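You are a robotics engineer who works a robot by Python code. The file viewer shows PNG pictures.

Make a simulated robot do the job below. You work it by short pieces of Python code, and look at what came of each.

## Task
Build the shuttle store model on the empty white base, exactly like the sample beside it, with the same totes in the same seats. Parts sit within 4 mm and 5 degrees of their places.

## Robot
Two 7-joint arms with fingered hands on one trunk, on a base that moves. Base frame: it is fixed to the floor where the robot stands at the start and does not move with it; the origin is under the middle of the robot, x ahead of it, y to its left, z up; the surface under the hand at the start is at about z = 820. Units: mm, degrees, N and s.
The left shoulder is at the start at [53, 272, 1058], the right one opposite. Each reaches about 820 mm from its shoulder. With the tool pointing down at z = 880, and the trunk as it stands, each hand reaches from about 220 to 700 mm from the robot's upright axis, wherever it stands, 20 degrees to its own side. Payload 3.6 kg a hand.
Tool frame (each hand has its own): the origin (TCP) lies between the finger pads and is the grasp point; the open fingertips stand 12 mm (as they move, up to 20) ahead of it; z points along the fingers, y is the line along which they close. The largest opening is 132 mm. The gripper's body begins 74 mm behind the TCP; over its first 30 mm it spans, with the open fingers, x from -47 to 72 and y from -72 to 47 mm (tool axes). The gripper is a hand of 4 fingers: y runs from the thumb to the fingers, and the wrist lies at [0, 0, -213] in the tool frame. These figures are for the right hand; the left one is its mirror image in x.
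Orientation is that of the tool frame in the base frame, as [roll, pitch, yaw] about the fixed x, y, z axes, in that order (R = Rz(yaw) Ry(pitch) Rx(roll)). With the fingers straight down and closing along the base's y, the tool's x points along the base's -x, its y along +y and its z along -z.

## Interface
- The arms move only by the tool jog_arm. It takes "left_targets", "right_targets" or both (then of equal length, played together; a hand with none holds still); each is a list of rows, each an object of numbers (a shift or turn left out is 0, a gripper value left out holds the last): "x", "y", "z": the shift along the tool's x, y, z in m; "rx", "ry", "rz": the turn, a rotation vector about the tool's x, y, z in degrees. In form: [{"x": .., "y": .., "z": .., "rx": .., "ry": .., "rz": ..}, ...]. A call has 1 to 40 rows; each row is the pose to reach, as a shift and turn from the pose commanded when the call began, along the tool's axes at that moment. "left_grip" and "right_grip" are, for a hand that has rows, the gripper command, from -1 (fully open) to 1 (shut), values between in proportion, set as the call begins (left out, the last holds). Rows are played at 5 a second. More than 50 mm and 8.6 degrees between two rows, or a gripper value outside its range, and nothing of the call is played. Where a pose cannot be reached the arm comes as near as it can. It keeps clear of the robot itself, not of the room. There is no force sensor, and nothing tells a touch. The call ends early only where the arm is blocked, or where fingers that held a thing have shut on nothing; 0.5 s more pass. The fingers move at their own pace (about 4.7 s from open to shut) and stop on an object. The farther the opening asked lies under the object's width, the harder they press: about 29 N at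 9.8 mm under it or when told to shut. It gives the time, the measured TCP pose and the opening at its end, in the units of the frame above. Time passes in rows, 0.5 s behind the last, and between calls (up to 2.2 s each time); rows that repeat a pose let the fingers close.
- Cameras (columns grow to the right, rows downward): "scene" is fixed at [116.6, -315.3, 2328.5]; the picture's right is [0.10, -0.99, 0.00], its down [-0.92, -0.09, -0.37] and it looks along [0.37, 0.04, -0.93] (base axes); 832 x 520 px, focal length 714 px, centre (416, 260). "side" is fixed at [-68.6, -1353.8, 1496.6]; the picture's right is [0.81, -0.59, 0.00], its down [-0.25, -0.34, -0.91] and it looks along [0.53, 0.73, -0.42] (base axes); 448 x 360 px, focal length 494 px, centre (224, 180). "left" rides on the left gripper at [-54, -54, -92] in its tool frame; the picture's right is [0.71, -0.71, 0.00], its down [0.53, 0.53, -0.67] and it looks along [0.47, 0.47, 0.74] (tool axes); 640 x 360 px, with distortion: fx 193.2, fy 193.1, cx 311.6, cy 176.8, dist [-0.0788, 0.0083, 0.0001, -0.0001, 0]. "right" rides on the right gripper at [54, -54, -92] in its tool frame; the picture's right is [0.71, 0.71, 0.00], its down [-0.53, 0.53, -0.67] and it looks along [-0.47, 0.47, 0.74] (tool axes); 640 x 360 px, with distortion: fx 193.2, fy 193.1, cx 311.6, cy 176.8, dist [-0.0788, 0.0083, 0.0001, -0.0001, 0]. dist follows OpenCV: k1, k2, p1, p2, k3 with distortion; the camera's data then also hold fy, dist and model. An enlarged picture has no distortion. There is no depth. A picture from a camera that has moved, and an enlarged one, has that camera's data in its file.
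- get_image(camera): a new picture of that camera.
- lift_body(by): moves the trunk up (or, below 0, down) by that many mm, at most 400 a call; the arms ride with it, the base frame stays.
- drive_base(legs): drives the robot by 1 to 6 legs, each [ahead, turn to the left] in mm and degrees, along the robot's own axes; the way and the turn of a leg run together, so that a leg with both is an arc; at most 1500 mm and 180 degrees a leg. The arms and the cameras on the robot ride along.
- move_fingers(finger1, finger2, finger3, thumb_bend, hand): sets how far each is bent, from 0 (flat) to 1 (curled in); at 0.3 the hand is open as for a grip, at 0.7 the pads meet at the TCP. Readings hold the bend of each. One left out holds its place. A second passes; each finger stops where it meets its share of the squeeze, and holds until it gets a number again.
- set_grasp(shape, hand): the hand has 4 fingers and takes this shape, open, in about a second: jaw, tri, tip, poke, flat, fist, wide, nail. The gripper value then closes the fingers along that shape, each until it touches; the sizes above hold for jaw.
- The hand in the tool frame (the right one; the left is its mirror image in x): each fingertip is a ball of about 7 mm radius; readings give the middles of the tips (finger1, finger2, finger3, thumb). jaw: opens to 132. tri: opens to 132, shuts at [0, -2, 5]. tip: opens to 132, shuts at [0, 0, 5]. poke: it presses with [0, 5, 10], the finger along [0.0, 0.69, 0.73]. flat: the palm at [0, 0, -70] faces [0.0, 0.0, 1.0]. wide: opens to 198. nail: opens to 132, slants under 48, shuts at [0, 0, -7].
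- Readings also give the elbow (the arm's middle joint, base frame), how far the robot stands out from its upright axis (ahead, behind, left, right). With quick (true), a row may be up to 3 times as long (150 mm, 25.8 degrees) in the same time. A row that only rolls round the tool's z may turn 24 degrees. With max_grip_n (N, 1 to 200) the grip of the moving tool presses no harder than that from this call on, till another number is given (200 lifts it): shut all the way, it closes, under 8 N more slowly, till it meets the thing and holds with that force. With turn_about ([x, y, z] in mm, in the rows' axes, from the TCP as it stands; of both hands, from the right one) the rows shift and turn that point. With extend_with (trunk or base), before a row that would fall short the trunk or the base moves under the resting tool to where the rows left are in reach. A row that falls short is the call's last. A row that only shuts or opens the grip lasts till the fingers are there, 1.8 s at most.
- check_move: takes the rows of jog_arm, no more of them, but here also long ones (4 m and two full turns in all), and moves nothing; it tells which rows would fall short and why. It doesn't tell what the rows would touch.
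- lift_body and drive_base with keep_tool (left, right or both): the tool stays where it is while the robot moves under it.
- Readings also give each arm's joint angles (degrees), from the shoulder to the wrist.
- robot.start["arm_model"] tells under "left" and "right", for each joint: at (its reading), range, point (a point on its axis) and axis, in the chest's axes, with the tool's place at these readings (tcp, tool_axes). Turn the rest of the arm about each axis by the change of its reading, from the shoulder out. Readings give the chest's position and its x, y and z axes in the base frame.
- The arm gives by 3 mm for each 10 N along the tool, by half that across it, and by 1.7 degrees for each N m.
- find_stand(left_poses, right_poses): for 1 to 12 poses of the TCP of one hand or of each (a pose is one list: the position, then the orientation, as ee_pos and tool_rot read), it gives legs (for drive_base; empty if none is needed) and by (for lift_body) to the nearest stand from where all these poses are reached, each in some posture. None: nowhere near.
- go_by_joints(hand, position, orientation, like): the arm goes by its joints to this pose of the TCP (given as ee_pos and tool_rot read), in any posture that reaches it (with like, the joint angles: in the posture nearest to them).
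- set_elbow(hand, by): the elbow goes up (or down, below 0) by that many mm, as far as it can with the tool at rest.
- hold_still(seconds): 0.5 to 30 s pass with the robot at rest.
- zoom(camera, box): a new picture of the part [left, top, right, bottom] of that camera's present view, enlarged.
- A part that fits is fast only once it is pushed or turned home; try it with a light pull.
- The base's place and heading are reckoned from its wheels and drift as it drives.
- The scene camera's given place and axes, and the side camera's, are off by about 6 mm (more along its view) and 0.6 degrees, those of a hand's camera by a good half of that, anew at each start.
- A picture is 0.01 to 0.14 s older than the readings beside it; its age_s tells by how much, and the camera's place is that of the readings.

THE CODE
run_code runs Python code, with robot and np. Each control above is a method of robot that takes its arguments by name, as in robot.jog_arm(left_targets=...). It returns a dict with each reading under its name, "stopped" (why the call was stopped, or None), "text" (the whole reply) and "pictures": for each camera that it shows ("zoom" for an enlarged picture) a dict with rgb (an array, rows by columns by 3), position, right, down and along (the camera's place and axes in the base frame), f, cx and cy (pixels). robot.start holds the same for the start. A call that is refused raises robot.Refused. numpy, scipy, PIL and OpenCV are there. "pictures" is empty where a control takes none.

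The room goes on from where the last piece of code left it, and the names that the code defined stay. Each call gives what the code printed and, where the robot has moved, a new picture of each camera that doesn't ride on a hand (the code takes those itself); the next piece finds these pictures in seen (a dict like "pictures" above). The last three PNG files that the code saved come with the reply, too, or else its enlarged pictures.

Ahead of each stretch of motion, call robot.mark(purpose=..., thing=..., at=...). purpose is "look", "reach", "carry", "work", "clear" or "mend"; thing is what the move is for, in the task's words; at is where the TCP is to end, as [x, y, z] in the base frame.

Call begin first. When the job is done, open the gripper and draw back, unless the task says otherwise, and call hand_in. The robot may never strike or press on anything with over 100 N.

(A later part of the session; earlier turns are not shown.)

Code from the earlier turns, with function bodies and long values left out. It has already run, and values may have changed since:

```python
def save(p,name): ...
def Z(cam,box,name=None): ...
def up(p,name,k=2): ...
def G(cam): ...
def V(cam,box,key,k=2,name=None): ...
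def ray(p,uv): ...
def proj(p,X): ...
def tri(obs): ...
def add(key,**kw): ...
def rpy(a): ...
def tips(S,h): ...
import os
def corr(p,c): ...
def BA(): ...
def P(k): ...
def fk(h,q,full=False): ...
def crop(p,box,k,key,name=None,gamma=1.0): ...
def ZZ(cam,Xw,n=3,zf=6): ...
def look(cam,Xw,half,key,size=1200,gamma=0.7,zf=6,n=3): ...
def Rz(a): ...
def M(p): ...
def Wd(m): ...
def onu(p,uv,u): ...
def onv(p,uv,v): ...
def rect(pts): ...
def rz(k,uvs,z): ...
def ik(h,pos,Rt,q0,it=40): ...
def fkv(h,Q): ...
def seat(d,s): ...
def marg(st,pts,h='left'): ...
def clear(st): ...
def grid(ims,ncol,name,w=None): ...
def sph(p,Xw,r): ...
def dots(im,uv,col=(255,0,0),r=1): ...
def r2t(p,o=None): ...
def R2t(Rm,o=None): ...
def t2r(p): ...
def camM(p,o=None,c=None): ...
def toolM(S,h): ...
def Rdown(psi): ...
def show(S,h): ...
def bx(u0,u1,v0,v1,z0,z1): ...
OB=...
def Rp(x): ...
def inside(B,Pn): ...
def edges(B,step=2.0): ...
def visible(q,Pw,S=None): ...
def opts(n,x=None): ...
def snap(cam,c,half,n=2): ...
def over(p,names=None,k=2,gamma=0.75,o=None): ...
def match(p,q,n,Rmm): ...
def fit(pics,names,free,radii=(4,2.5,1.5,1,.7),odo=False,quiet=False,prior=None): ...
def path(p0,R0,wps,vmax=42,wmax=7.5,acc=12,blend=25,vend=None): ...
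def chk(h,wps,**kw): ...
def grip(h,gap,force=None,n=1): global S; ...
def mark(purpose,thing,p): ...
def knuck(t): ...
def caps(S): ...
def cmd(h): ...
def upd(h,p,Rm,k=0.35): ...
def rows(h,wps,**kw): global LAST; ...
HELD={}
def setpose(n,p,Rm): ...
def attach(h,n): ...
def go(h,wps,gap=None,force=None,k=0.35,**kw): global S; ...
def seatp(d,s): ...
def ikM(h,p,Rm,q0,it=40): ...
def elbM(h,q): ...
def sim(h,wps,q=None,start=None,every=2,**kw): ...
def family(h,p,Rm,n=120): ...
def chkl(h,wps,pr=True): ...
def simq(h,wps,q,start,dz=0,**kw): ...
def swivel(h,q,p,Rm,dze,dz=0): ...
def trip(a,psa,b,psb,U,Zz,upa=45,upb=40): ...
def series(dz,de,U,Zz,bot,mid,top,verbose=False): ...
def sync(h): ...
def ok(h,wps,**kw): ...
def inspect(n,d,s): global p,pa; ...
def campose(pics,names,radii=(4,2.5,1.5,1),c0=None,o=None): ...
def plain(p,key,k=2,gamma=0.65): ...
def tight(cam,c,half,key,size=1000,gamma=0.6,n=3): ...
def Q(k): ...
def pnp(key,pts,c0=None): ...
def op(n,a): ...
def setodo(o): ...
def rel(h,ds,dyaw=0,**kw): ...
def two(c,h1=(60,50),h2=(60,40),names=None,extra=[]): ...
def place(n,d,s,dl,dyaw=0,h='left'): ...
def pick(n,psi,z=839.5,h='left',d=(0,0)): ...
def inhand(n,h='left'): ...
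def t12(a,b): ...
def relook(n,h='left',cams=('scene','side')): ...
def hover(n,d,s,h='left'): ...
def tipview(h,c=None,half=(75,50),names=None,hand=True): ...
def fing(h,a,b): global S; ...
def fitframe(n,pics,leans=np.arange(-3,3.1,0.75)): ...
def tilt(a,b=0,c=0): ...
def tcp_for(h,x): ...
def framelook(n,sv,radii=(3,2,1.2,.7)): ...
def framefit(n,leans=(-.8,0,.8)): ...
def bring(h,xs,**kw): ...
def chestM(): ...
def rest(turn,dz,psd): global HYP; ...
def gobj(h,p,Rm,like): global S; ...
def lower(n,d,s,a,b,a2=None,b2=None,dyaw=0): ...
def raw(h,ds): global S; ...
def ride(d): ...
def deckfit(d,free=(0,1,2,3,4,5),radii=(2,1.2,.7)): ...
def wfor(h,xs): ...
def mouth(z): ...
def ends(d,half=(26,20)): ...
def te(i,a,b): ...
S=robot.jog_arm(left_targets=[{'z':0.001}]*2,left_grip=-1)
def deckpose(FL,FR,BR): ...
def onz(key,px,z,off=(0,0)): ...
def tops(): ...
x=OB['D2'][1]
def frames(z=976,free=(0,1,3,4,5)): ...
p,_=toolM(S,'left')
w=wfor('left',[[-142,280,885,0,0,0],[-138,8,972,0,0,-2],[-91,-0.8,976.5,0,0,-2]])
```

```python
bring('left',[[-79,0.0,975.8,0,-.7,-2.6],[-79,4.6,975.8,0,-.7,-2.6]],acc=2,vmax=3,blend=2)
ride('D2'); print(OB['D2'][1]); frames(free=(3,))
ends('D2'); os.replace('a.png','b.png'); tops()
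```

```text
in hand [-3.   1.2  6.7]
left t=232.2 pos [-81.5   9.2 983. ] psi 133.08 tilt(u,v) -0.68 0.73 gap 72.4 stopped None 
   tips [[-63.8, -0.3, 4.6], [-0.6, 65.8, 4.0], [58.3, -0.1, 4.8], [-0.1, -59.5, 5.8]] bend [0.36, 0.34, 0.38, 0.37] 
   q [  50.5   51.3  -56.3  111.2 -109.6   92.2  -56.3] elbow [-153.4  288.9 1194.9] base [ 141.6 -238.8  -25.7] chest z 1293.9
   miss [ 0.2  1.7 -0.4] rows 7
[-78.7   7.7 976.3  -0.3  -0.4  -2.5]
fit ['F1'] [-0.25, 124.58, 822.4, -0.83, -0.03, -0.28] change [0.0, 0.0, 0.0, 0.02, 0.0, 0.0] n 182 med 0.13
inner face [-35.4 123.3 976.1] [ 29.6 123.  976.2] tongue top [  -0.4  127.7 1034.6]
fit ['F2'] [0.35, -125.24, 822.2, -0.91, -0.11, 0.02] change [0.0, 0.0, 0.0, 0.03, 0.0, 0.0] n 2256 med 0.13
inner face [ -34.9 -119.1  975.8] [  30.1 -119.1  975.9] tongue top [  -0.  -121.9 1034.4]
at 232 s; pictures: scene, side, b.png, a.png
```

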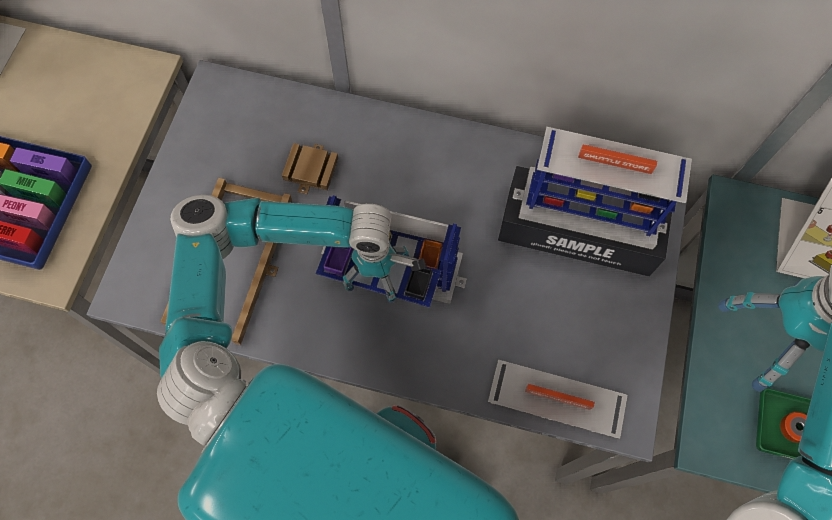

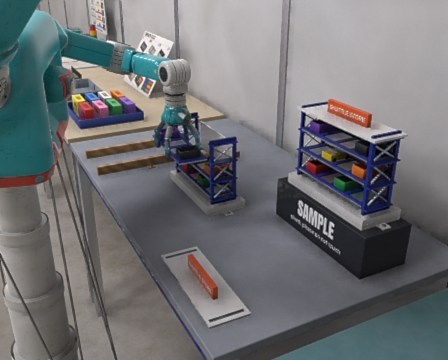

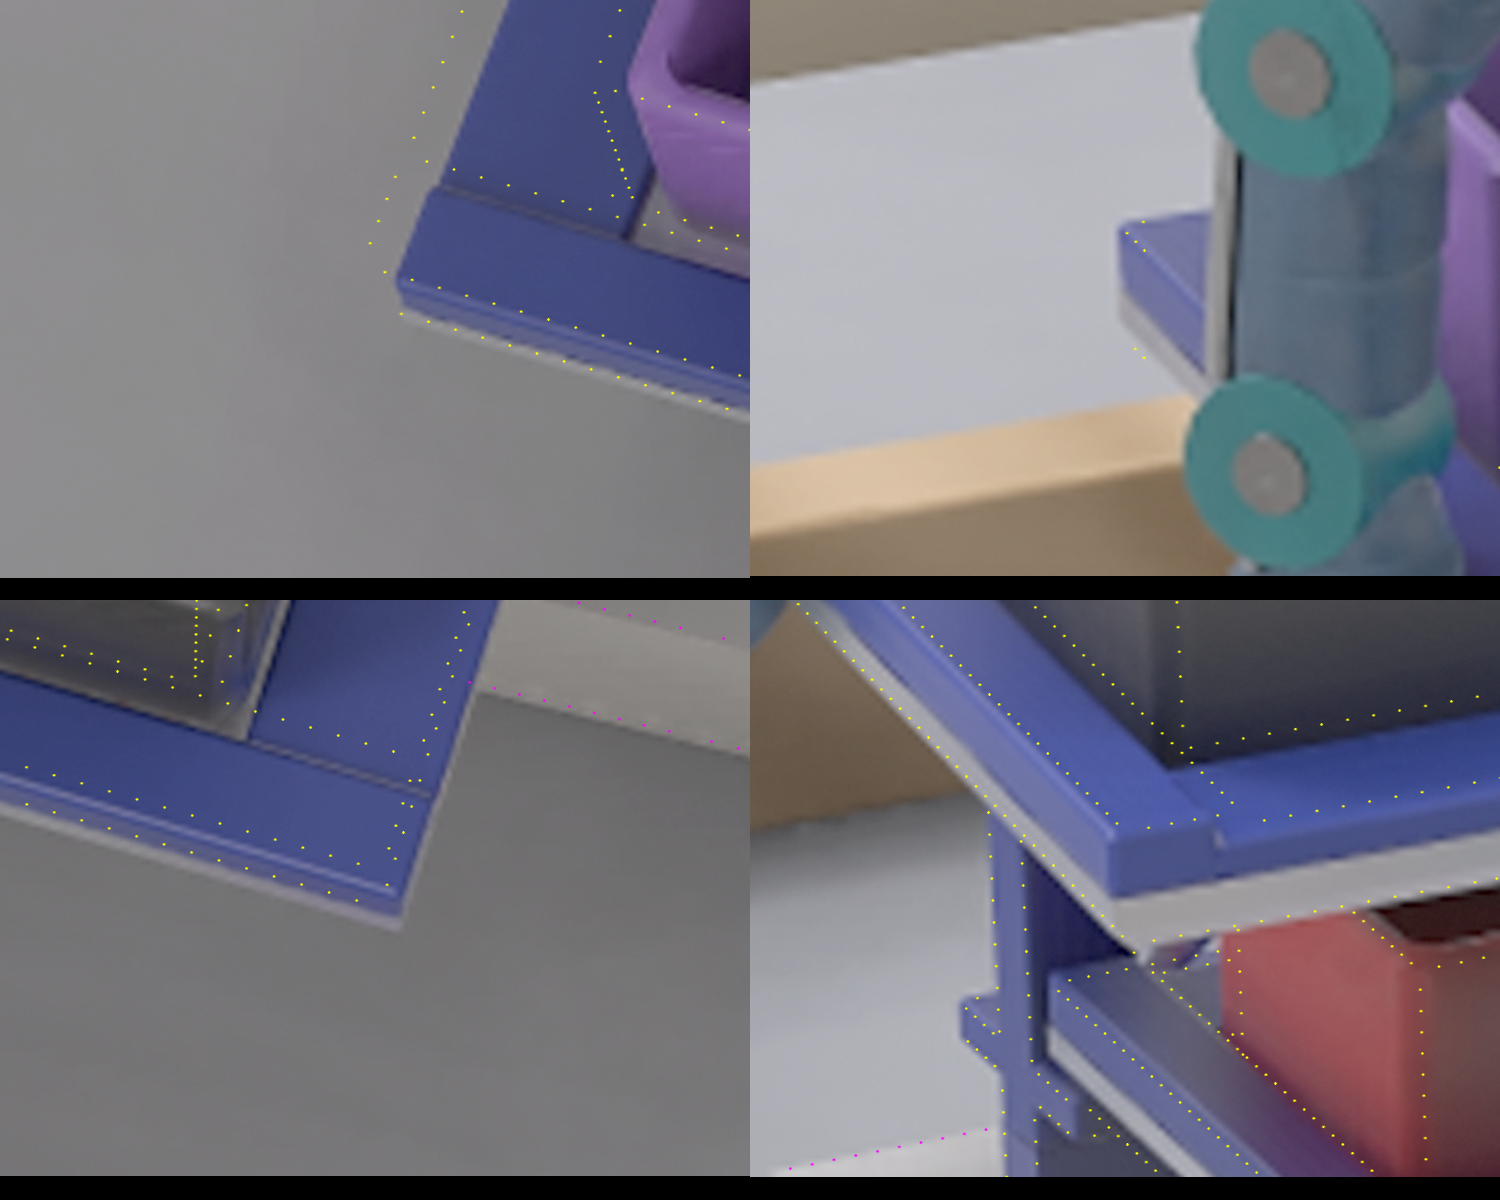

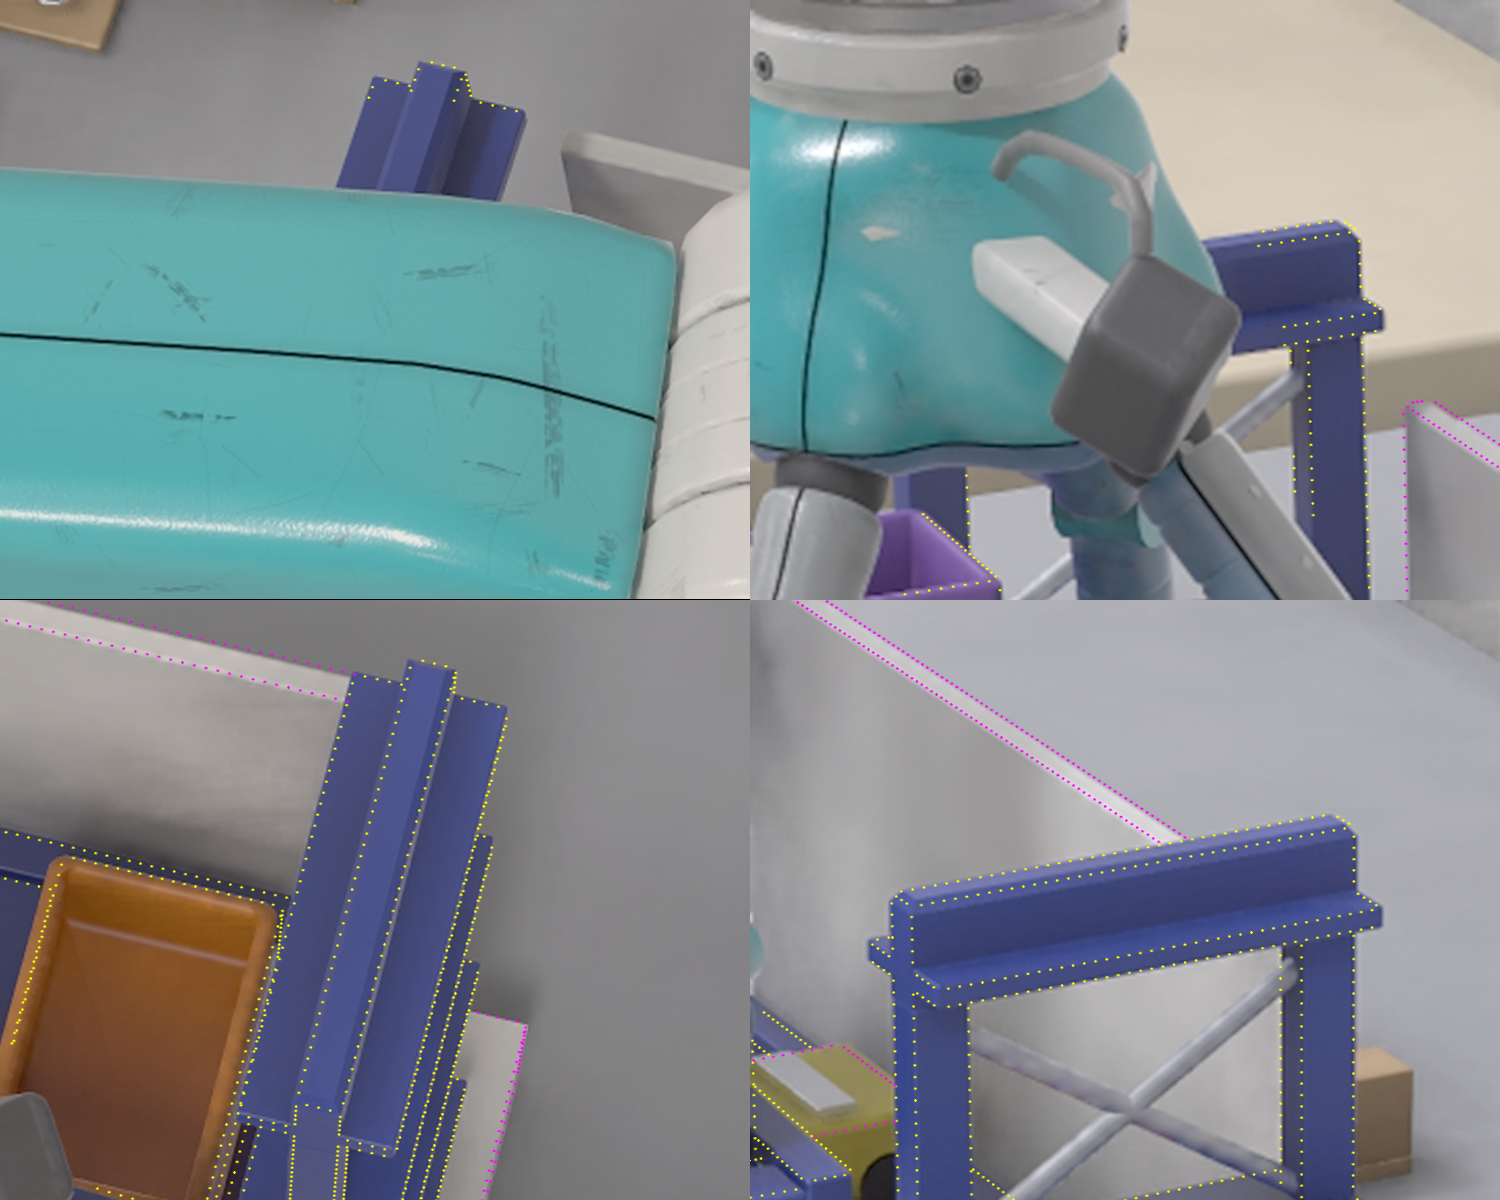

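```python
FL=te(0,(394,281),(1116,226)); FR=te(1,(399,894),(1110,839))
def pose2(d,FL,FR,tv):
    yaw=np.degrees(np.arctan2(-(FL-FR)[0],(FL-FR)[1])); tu=np.degrees(np.arctan2((FL-FR)[2],238.3))
    x=np.array([0,0,0,tu,tv,yaw]); x[:3]=(FL+FR)/2-Rp(x)@[-39.6,0,9]; OB[d][1]=x; ride(d); print(x,'BL',op(d,[39.6,119.15,0]),'BR',op(d,[39.6,-119.15,0]))
pose2('D2',FL,FR,-.5)
x=OB['D2'][1]; assert abs(x[1]-6)<1.6
bring('left',[[-78,3.4,976,0,-.5,-1.7],[-72,2.2,975.5,0,-.4,0]],acc=2,vmax=3,blend=2)
ride('D2'); print(OB['D2'][1]); frames(free=(3,))
ends('D2'); os.replace('a.png','b.png'); mouth(975)
```

```text
(array([  -3.2,  122.2, 1042. ]), [0.6, 0.6])
(array([  -4. , -125.7, 1039.9]), [0.7, 0.7])
[  36.1   -1.8 1032.3    0.5   -0.5   -0.2] BL [  76.   117.2 1033.6] BR [  75.3 -121.1 1031.6]
Traceback (most recent call last):
  File "code143", line 6, in <module>
    x=OB['D2'][1]; assert abs(x[1]-6)<1.6
                          ^^^^^^^^^^^^^^^
AssertionError
at 232 s; pictures: none, as the robot has not moved
```

```python
n_,t_,Rr_=HELD['left'];p,Rm=toolM(S,'left');setpose(n_,p+Rm@t_,Rm@Rr_); ride('D2'); print(OB['D2'][1]); ends('D2')
FL=te(0,(394,281),(1116,226)); FR=te(1,(399,894),(1110,839))
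pose2('D2',FL,FR,-.5)
x=OB['D2'][1]; assert abs(x[1]-6)<1.6
bring('left',[[-78,3.4,976,0,-.5,-1.7],[-72,2.2,975.5,0,-.4,0]],acc=2,vmax=3,blend=2,wmax=1)
ride('D2'); print(OB['D2'][1]); frames(free=(3,))
ends('D2'); os.replace('a.png','b.png'); mouth(975)
```

```text
[-78.7   7.7 976.3  -0.3  -0.4  -2.5]
(array([-113.9,  126.3,  985.1]), [0.1, 0.1])
(array([-125.1, -111.5,  985.4]), [0.2, 0.2])
[-79.9   5.5 976.6  -0.1  -0.5  -2.7] BL [-34.7 122.7 976.8] BR [ -45.9 -115.4  977.1]
in hand [-3.8 -1.2  6.4]
left t=233.5 pos [-75.3   5.2 981. ] psi 135.58 tilt(u,v) -0.29 0.56 gap 72.4 stopped None 
   tips [[-63.8, -0.3, 4.6], [-0.6, 65.8, 4.0], [58.3, -0.1, 4.8], [-0.1, -59.5, 5.8]] bend [0.36, 0.34, 0.38, 0.37] 
   q [  51.1   50.3  -56.4  109.  -109.8   92.4  -54.7] elbow [-150.7  287.  1192.5] base [ 141.6 -238.8  -25.7] chest z 1293.9
   miss [-1.3  1.1 -1.3] rows 5
[-73.5   1.7 974.6   0.4  -0.6  -0.2]
fit ['F1'] [-0.25, 124.58, 822.4, -0.33, -0.03, -0.28] change [0.0, 0.0, 0.0, 0.04, 0.0, 0.0] n 170 med 0.12
inner face [-35.4 122.  976.1] [ 29.6 121.7 976.1] tongue top [  -0.4  125.8 1034.6]
fit ['F2'] [0.35, -125.24, 822.2, -0.53, -0.11, 0.02] change [0.0, 0.0, 0.0, 0.03, 0.0, 0.0] n 2253 med 0.13
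inner face [ -34.9 -120.2  975.8] [  30.1 -120.2  975.9] tongue top [  -0.  -123.3 1034.4]
at 234 s; pictures: scene, side, b.png, a.png
```

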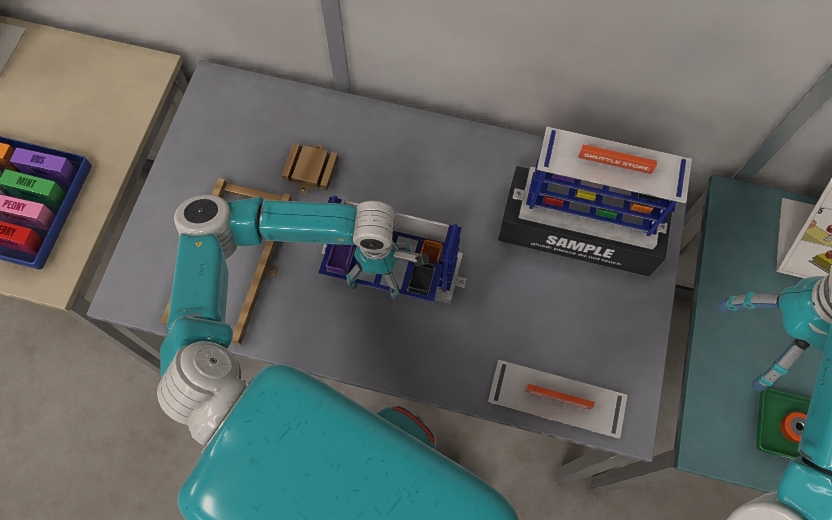

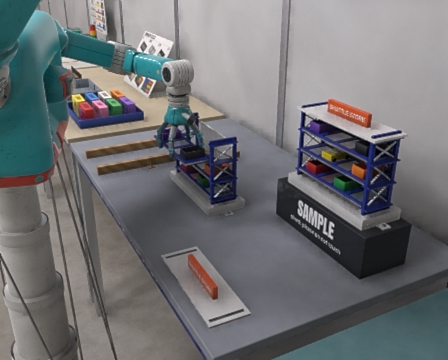

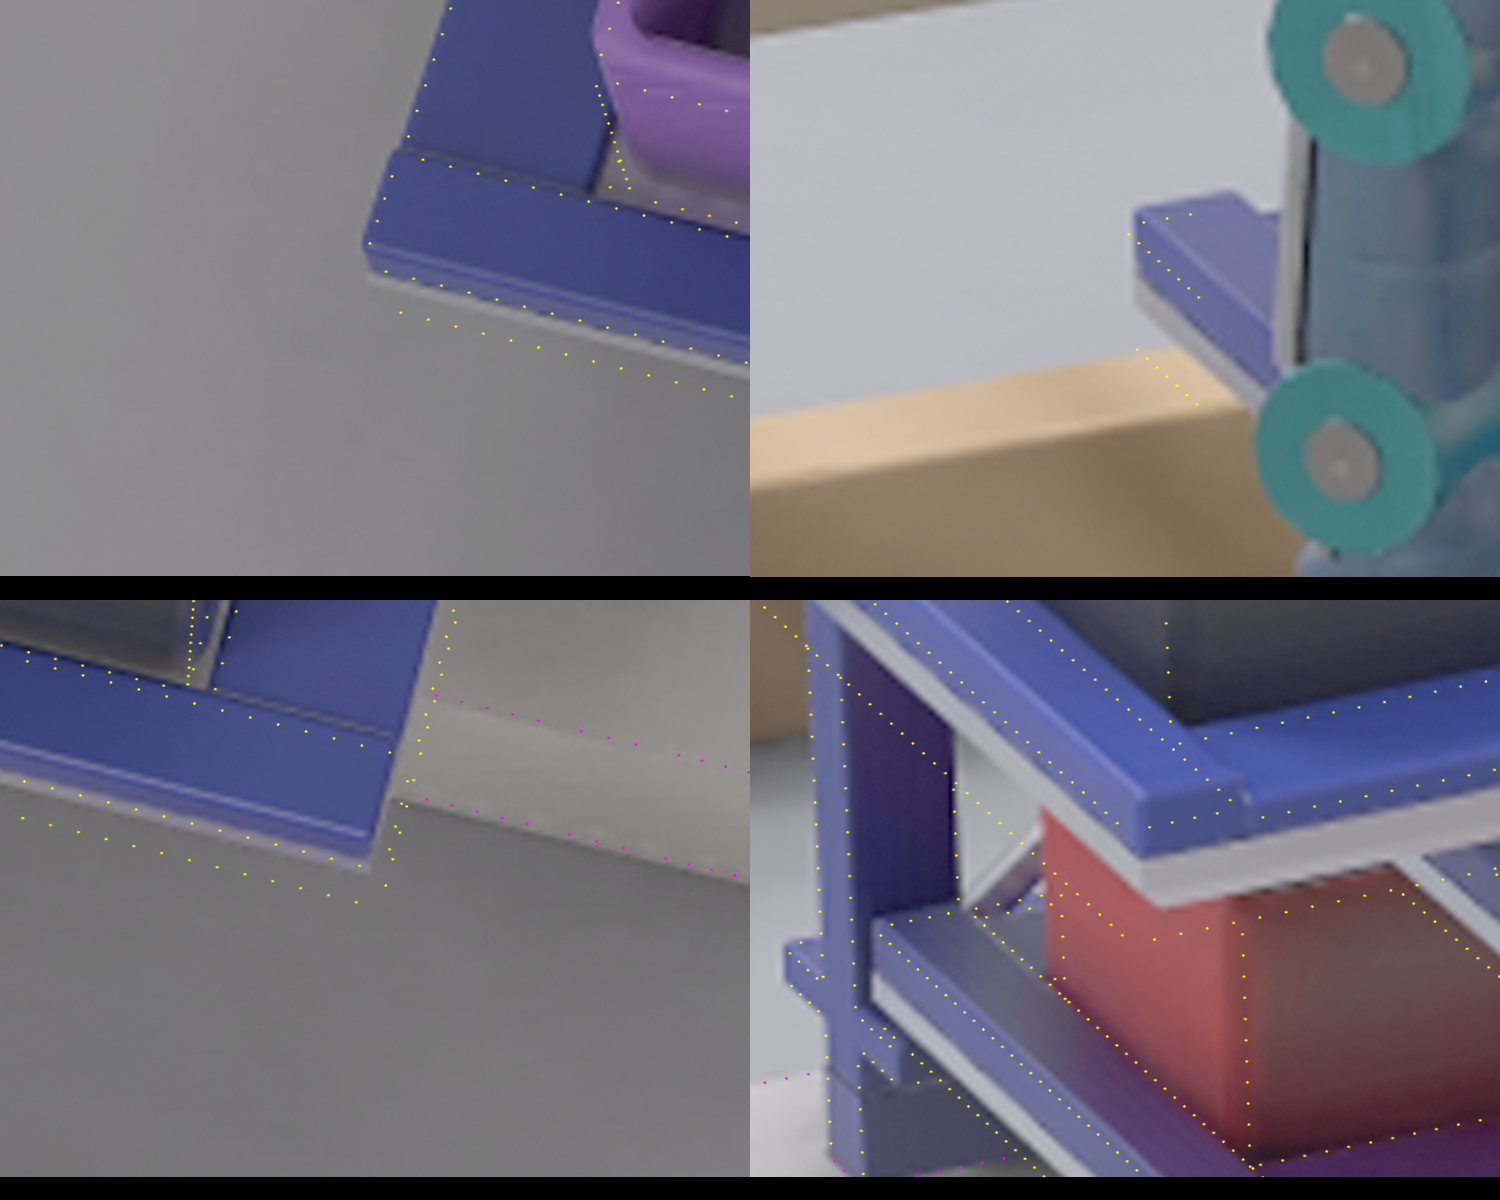

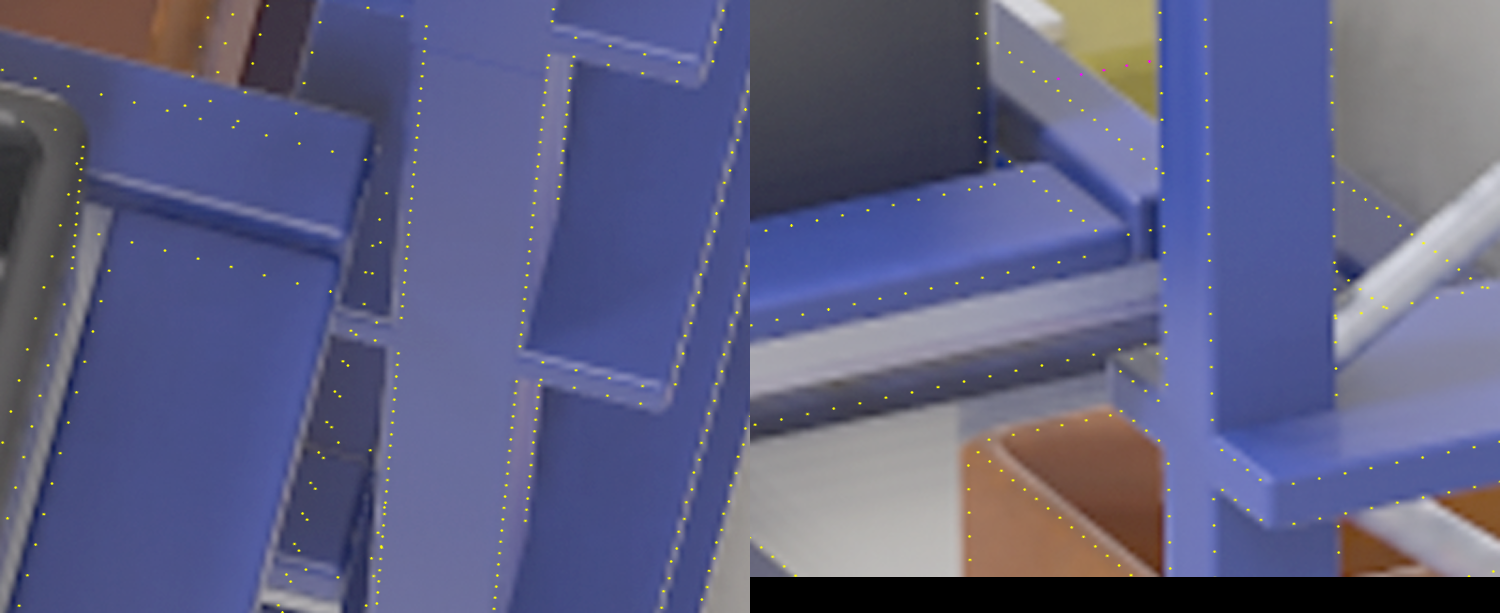

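```python
FL=te(0,(361,243),(1132,211)); FR=te(1,(371,836),(1141,796))
pose2('D2',FL,FR,-.6)
x=OB['D2'][1]; assert abs(x[1]-2)<1.6
bring('left',[[-28,0.4,973,0,-.3,0]],acc=3,vmax=10)
ride('D2'); print(OB['D2'][1]); frames(free=(3,))
tops(); os.replace('a.png','b.png'); ends('D2')
```

```text
(array([-111.5,  121.8,  984.2]), [0.1, 0.1])
(array([-111.8, -116.5,  983.7]), [0.0, 0.0])
[-72.    2.6 975.4   0.1  -0.6  -0.1] BL [-32.2 121.7 976.1] BR [ -32.5 -116.6  975.5]
in hand [-4.2  0.5  5.6]
left t=235.5 pos [-29.9   2.  980.3] psi 135.58 tilt(u,v) -0.36 0.63 gap 72.4 stopped None 
   tips [[-63.8, -0.3, 4.6], [-0.6, 65.8, 4.0], [58.3, -0.1, 4.8], [-0.1, -59.5, 5.8]] bend [0.36, 0.34, 0.38, 0.37] 
   q [  53.9   48.1  -56.6   98.4 -108.9   90.9  -62.1] elbow [-143.7  269.  1197.8] base [ 141.6 -238.8  -25.7] chest z 1293.9
   miss [0.  0.1 0.4] rows 8
[-26.6  -0.6 974.7   0.1  -0.5  -0.1]
fit ['F1'] [-0.25, 124.58, 822.4, 0.36, -0.03, -0.28] change [0.0, 0.0, 0.0, 0.01, 0.0, 0.0] n 373 med 0.15
inner face [-35.4 120.1 976.1] [ 29.6 119.8 976.1] tongue top [  -0.4  123.2 1034.6]
fit ['F2'] [0.35, -125.24, 822.2, 0.18, -0.11, 0.02] change [0.0, 0.0, 0.0, 0.03, 0.0, 0.0] n 2262 med 0.15
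inner face [ -34.9 -122.1  975.8] [  30.1 -122.1  976. ] tongue top [  -0.  -125.9 1034.4]
at 236 s; pictures: scene, side, b.png, a.png
```

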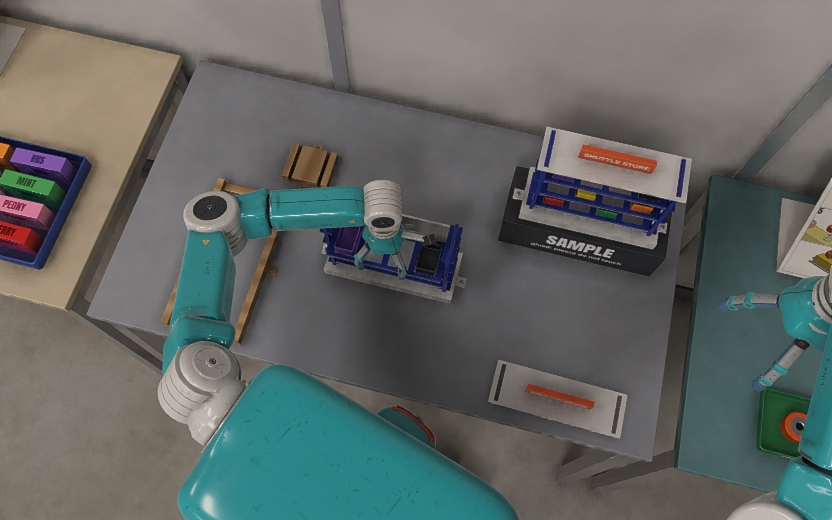

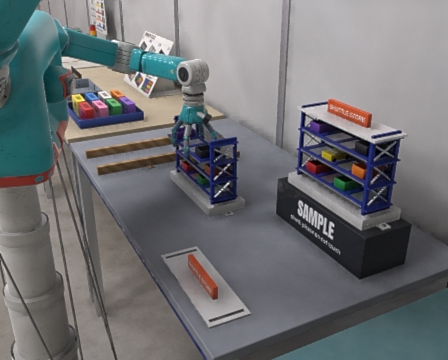

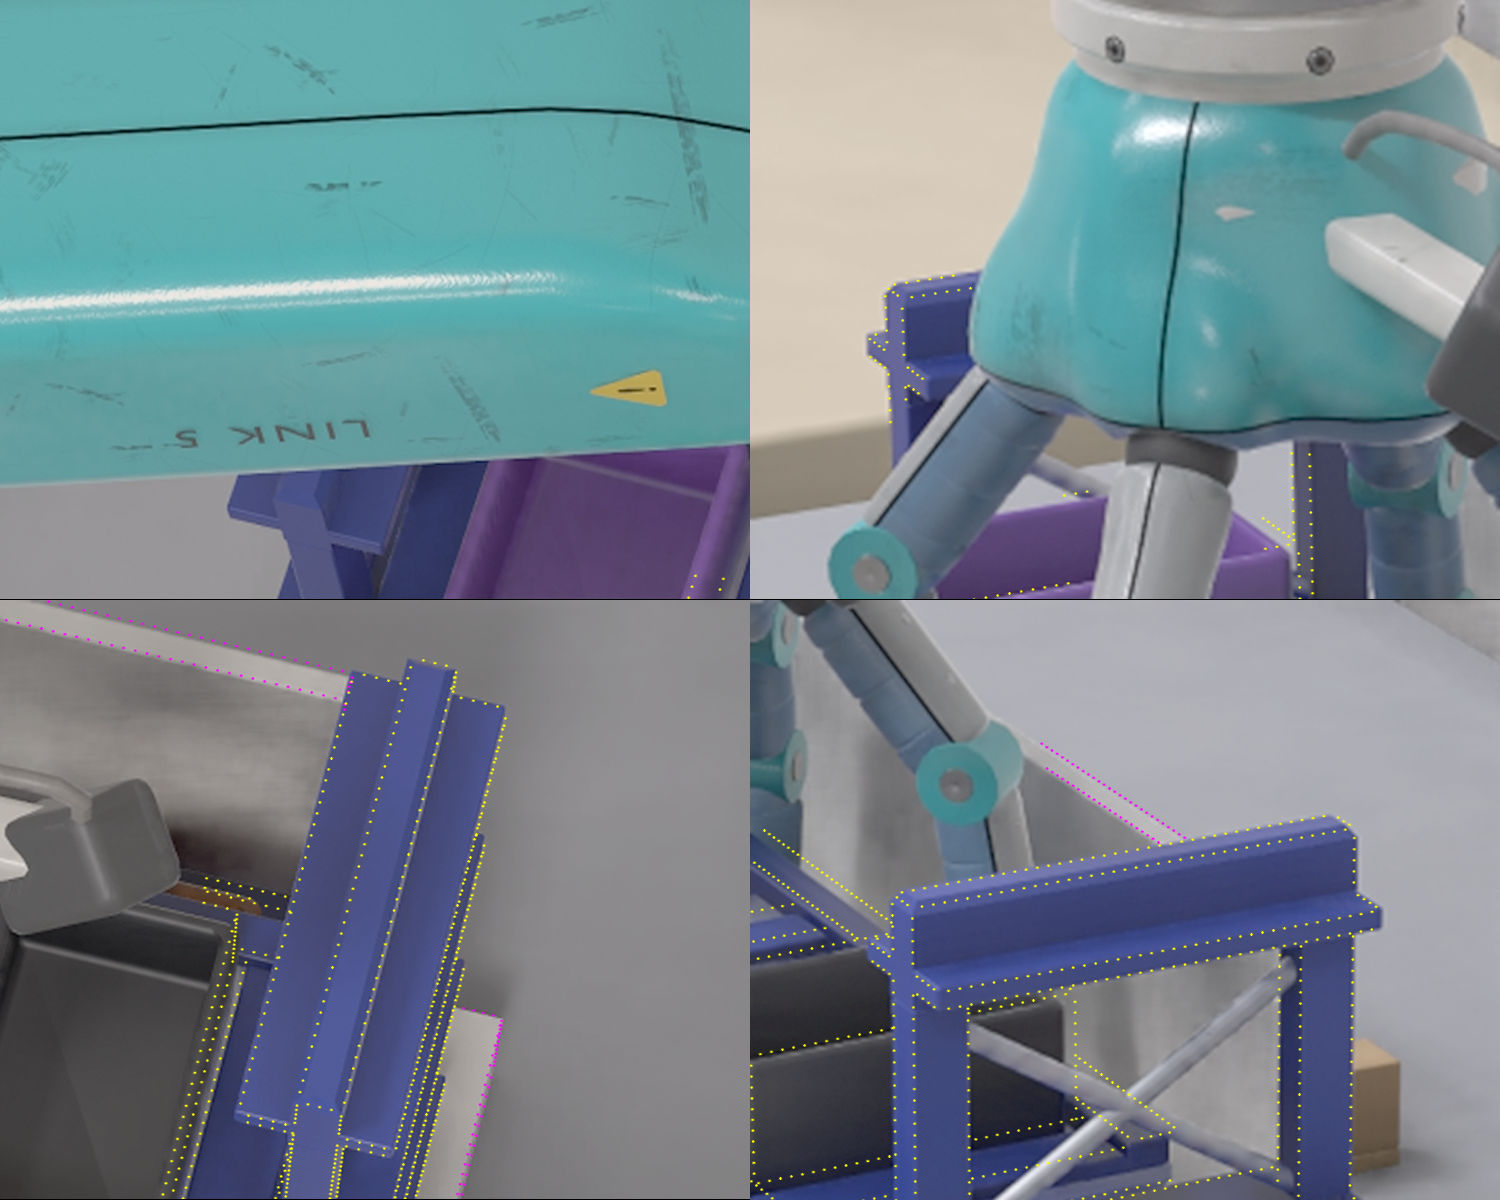

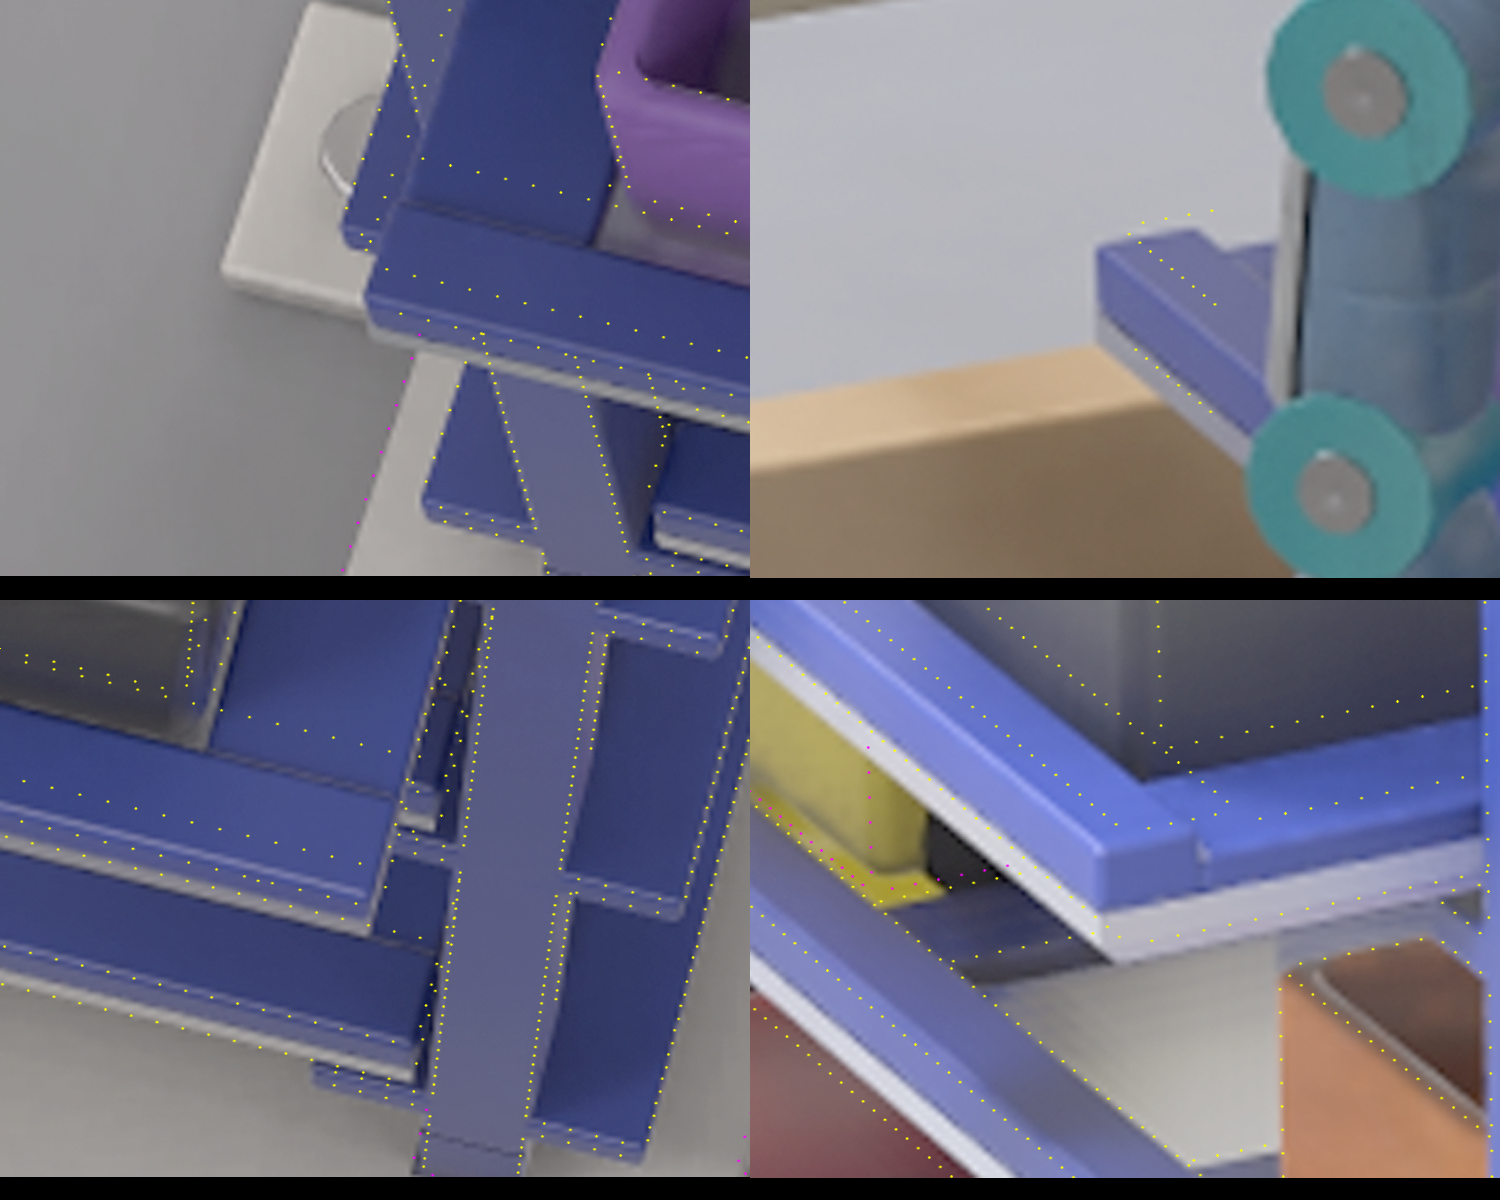

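```python
FL=te(0,(362,295),(1095,248)); FR=te(1,(371,897),(1101,852))
pose2('D2',FL,FR,-.5); print(cmd('left')[0],toolM(S,'left')[0])
```

```text
(array([-68. , 118.7, 981.8]), [0.1, 0.1])
(array([ -68.1, -119.7,  981.4]), [0.0, 0.0])
[-28.4  -0.5 973.    0.1  -0.5  -0. ] BL [ 11.3 118.7 973.5] BR [  11.2 -119.6  973.1]
[-29.9   1.9 979.9] [-29.9   2.  980.3]
at 236 s; pictures: none, as the robot has not moved
```

```python
bring('left',[[-27.8,-1.1,970.2,0,-.1,0]],acc=1.5,vmax=2)
ride('D2'); print(OB['D2'][1]); frames(free=(3,)); ends('D2')
```

```text
in hand [-2.9 -0.6  7.3]
left t=236.4 pos [-30.    0.1 975.9] psi 135.68 tilt(u,v) -0.44 1.13 gap 72.3 stopped None 
   tips [[-63.8, -0.3, 4.6], [-0.6, 65.8, 4.0], [58.3, -0.1, 4.8], [-0.1, -59.5, 5.8]] bend [0.36, 0.34, 0.38, 0.37] 
   q [  53.7   47.9  -56.6   97.7 -108.6   90.7  -62.7] elbow [-144.1  269.4 1196.6] base [ 141.6 -238.8  -25.7] chest z 1293.1
   miss [-0.7 -1.2 -1.2] rows 3
[-28.5  -2.4 968.6   0.   -0.    0.1]
fit ['F1'] [-0.25, 124.58, 822.4, 0.28, -0.03, -0.28] change [0.0, 0.0, 0.0, 0.02, 0.0, 0.0] n 376 med 0.17
inner face [-35.4 120.3 976.1] [ 29.6 120.  976.1] tongue top [  -0.4  123.5 1034.6]
fit ['F2'] [0.35, -125.24, 822.2, 0.12, -0.11, 0.02] change [0.0, 0.0, 0.0, -0.0, 0.0, 0.0] n 2197 med 0.14
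inner face [ -34.9 -121.9  975.8] [  30.1 -121.9  976. ] tongue top [  -0.  -125.7 1034.4]
at 236 s; pictures: scene, side, a.png
```

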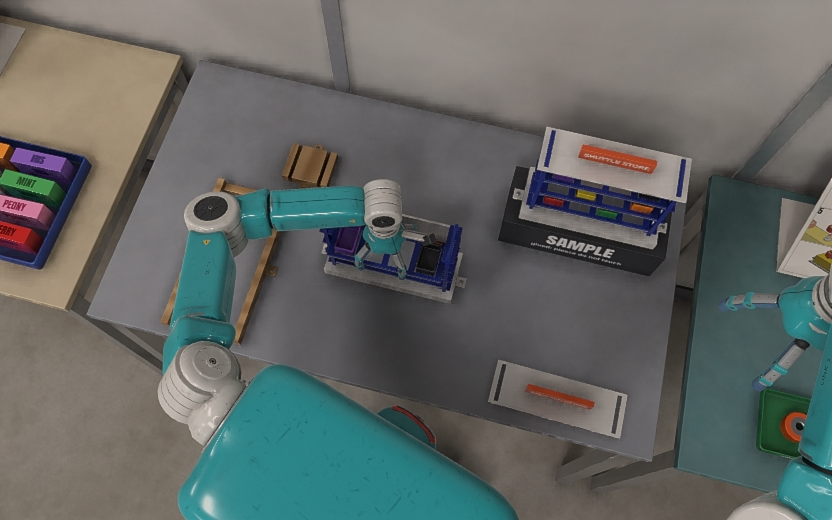

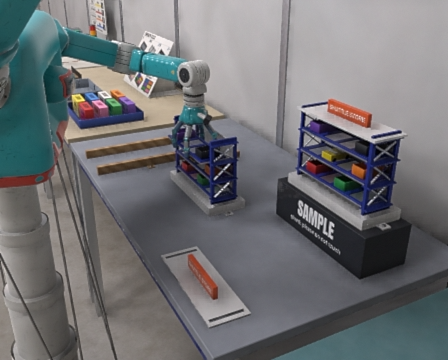

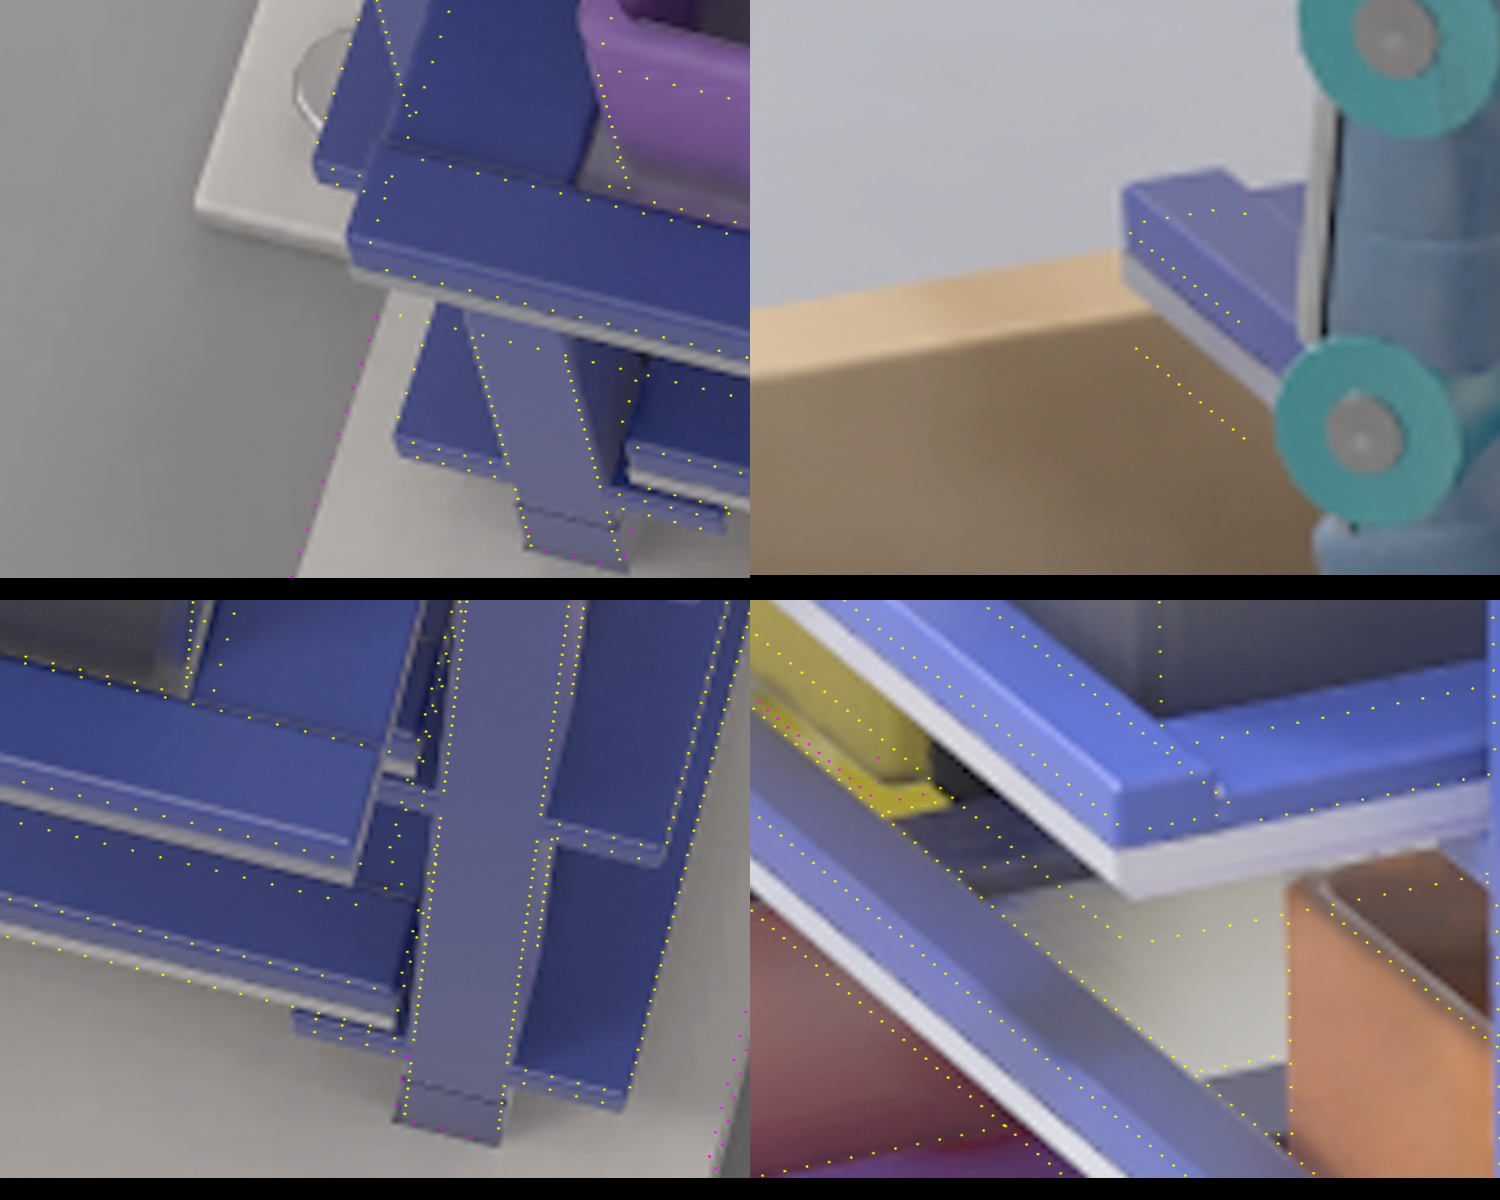

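```python
FL=te(0,(345,233),(1121,187)); FR=te(1,(354,845),(1119,788)); pose2('D2',FL,FR,0)
assert abs(OB['D2'][1][2]-970.4)<1.3
mark('clear','top deck',[-30,1,1023])
grip('left',132,n=2); HELD.pop('left'); sync('left')
w=[([-30,1,1023],135.3),([-137,0,1023],135),([-137,-1,980.3],135)]
ok('left',w,blend=12,acc=8)
mark('reach','top deck',[-137,-1,980.3])
go('left',w,blend=12,acc=8,vmax=30)
frames(free=(3,)); ends('D2'); os.replace('a.png','b.png'); two(op('D2',[39.6,119,4]),h1=(26,22),h2=(30,25))
```

```text
(array([-67.3, 118.5, 979.4]), [0.2, 0.2])
(array([ -67.4, -119.8,  979.4]), [0.0, 0.0])
[-27.8  -0.6 970.4   0.    0.   -0. ] BL [ 11.9 118.5 970.4] BR [  11.8 -119.8  970.4]
left t=237.3 pos [-30.1   0.3 975.7] psi 135.68 tilt(u,v) -0.44 1.13 gap 123.7 stopped None 
   tips [[-72.0, -0.5, 4.3], [0.3, 74.1, 3.6], [68.9, 0.4, 5.5], [-0.4, -67.8, 6.3]] bend [0.31, 0.29, 0.32, 0.33] 
   q [  53.7   47.9  -56.6   97.7 -108.6   90.7  -62.7] elbow [-143.1  270.9 1198.7] base [ 141.6 -238.8  -25.7] chest z 1293.0
left t=239.9 pos [-135.9    1.2  981.6] psi 135.08 tilt(u,v) -0.35 -0.07 gap 130.8 stopped None 
   tips [[-73.4, -0.4, 4.5], [-0.5, 72.5, 5.5], [73.5, -0.2, 5.0], [0.8, -72.8, 4.6]] bend [0.3, 0.3, 0.3, 0.31] 
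   q [  49.3   50.6  -59.   121.6 -112.2   93.9  -43.6] elbow [-157.9  290.1 1184.3] base [ 141.6 -238.8  -25.7] chest z 1293.0
   miss [1.1 2.2 1.3] rows 11
fit ['F1'] [-0.25, 124.58, 822.4, 0.32, -0.03, -0.28] change [0.0, 0.0, 0.0, 0.02, 0.0, 0.0] n 739 med 0.17
inner face [-35.4 120.2 976.1] [ 29.6 119.9 976.1] tongue top [  -0.4  123.4 1034.6]
fit ['F2'] [0.35, -125.24, 822.2, 0.14, -0.11, 0.02] change [0.0, 0.0, 0.0, 0.01, 0.0, 0.0] n 2253 med 0.14
inner face [ -34.9 -122.   975.8] [  30.1 -121.9  976. ] tongue top [  -0.  -125.7 1034.4]
at 240 s; pictures: scene, side, b.png, a.png
```

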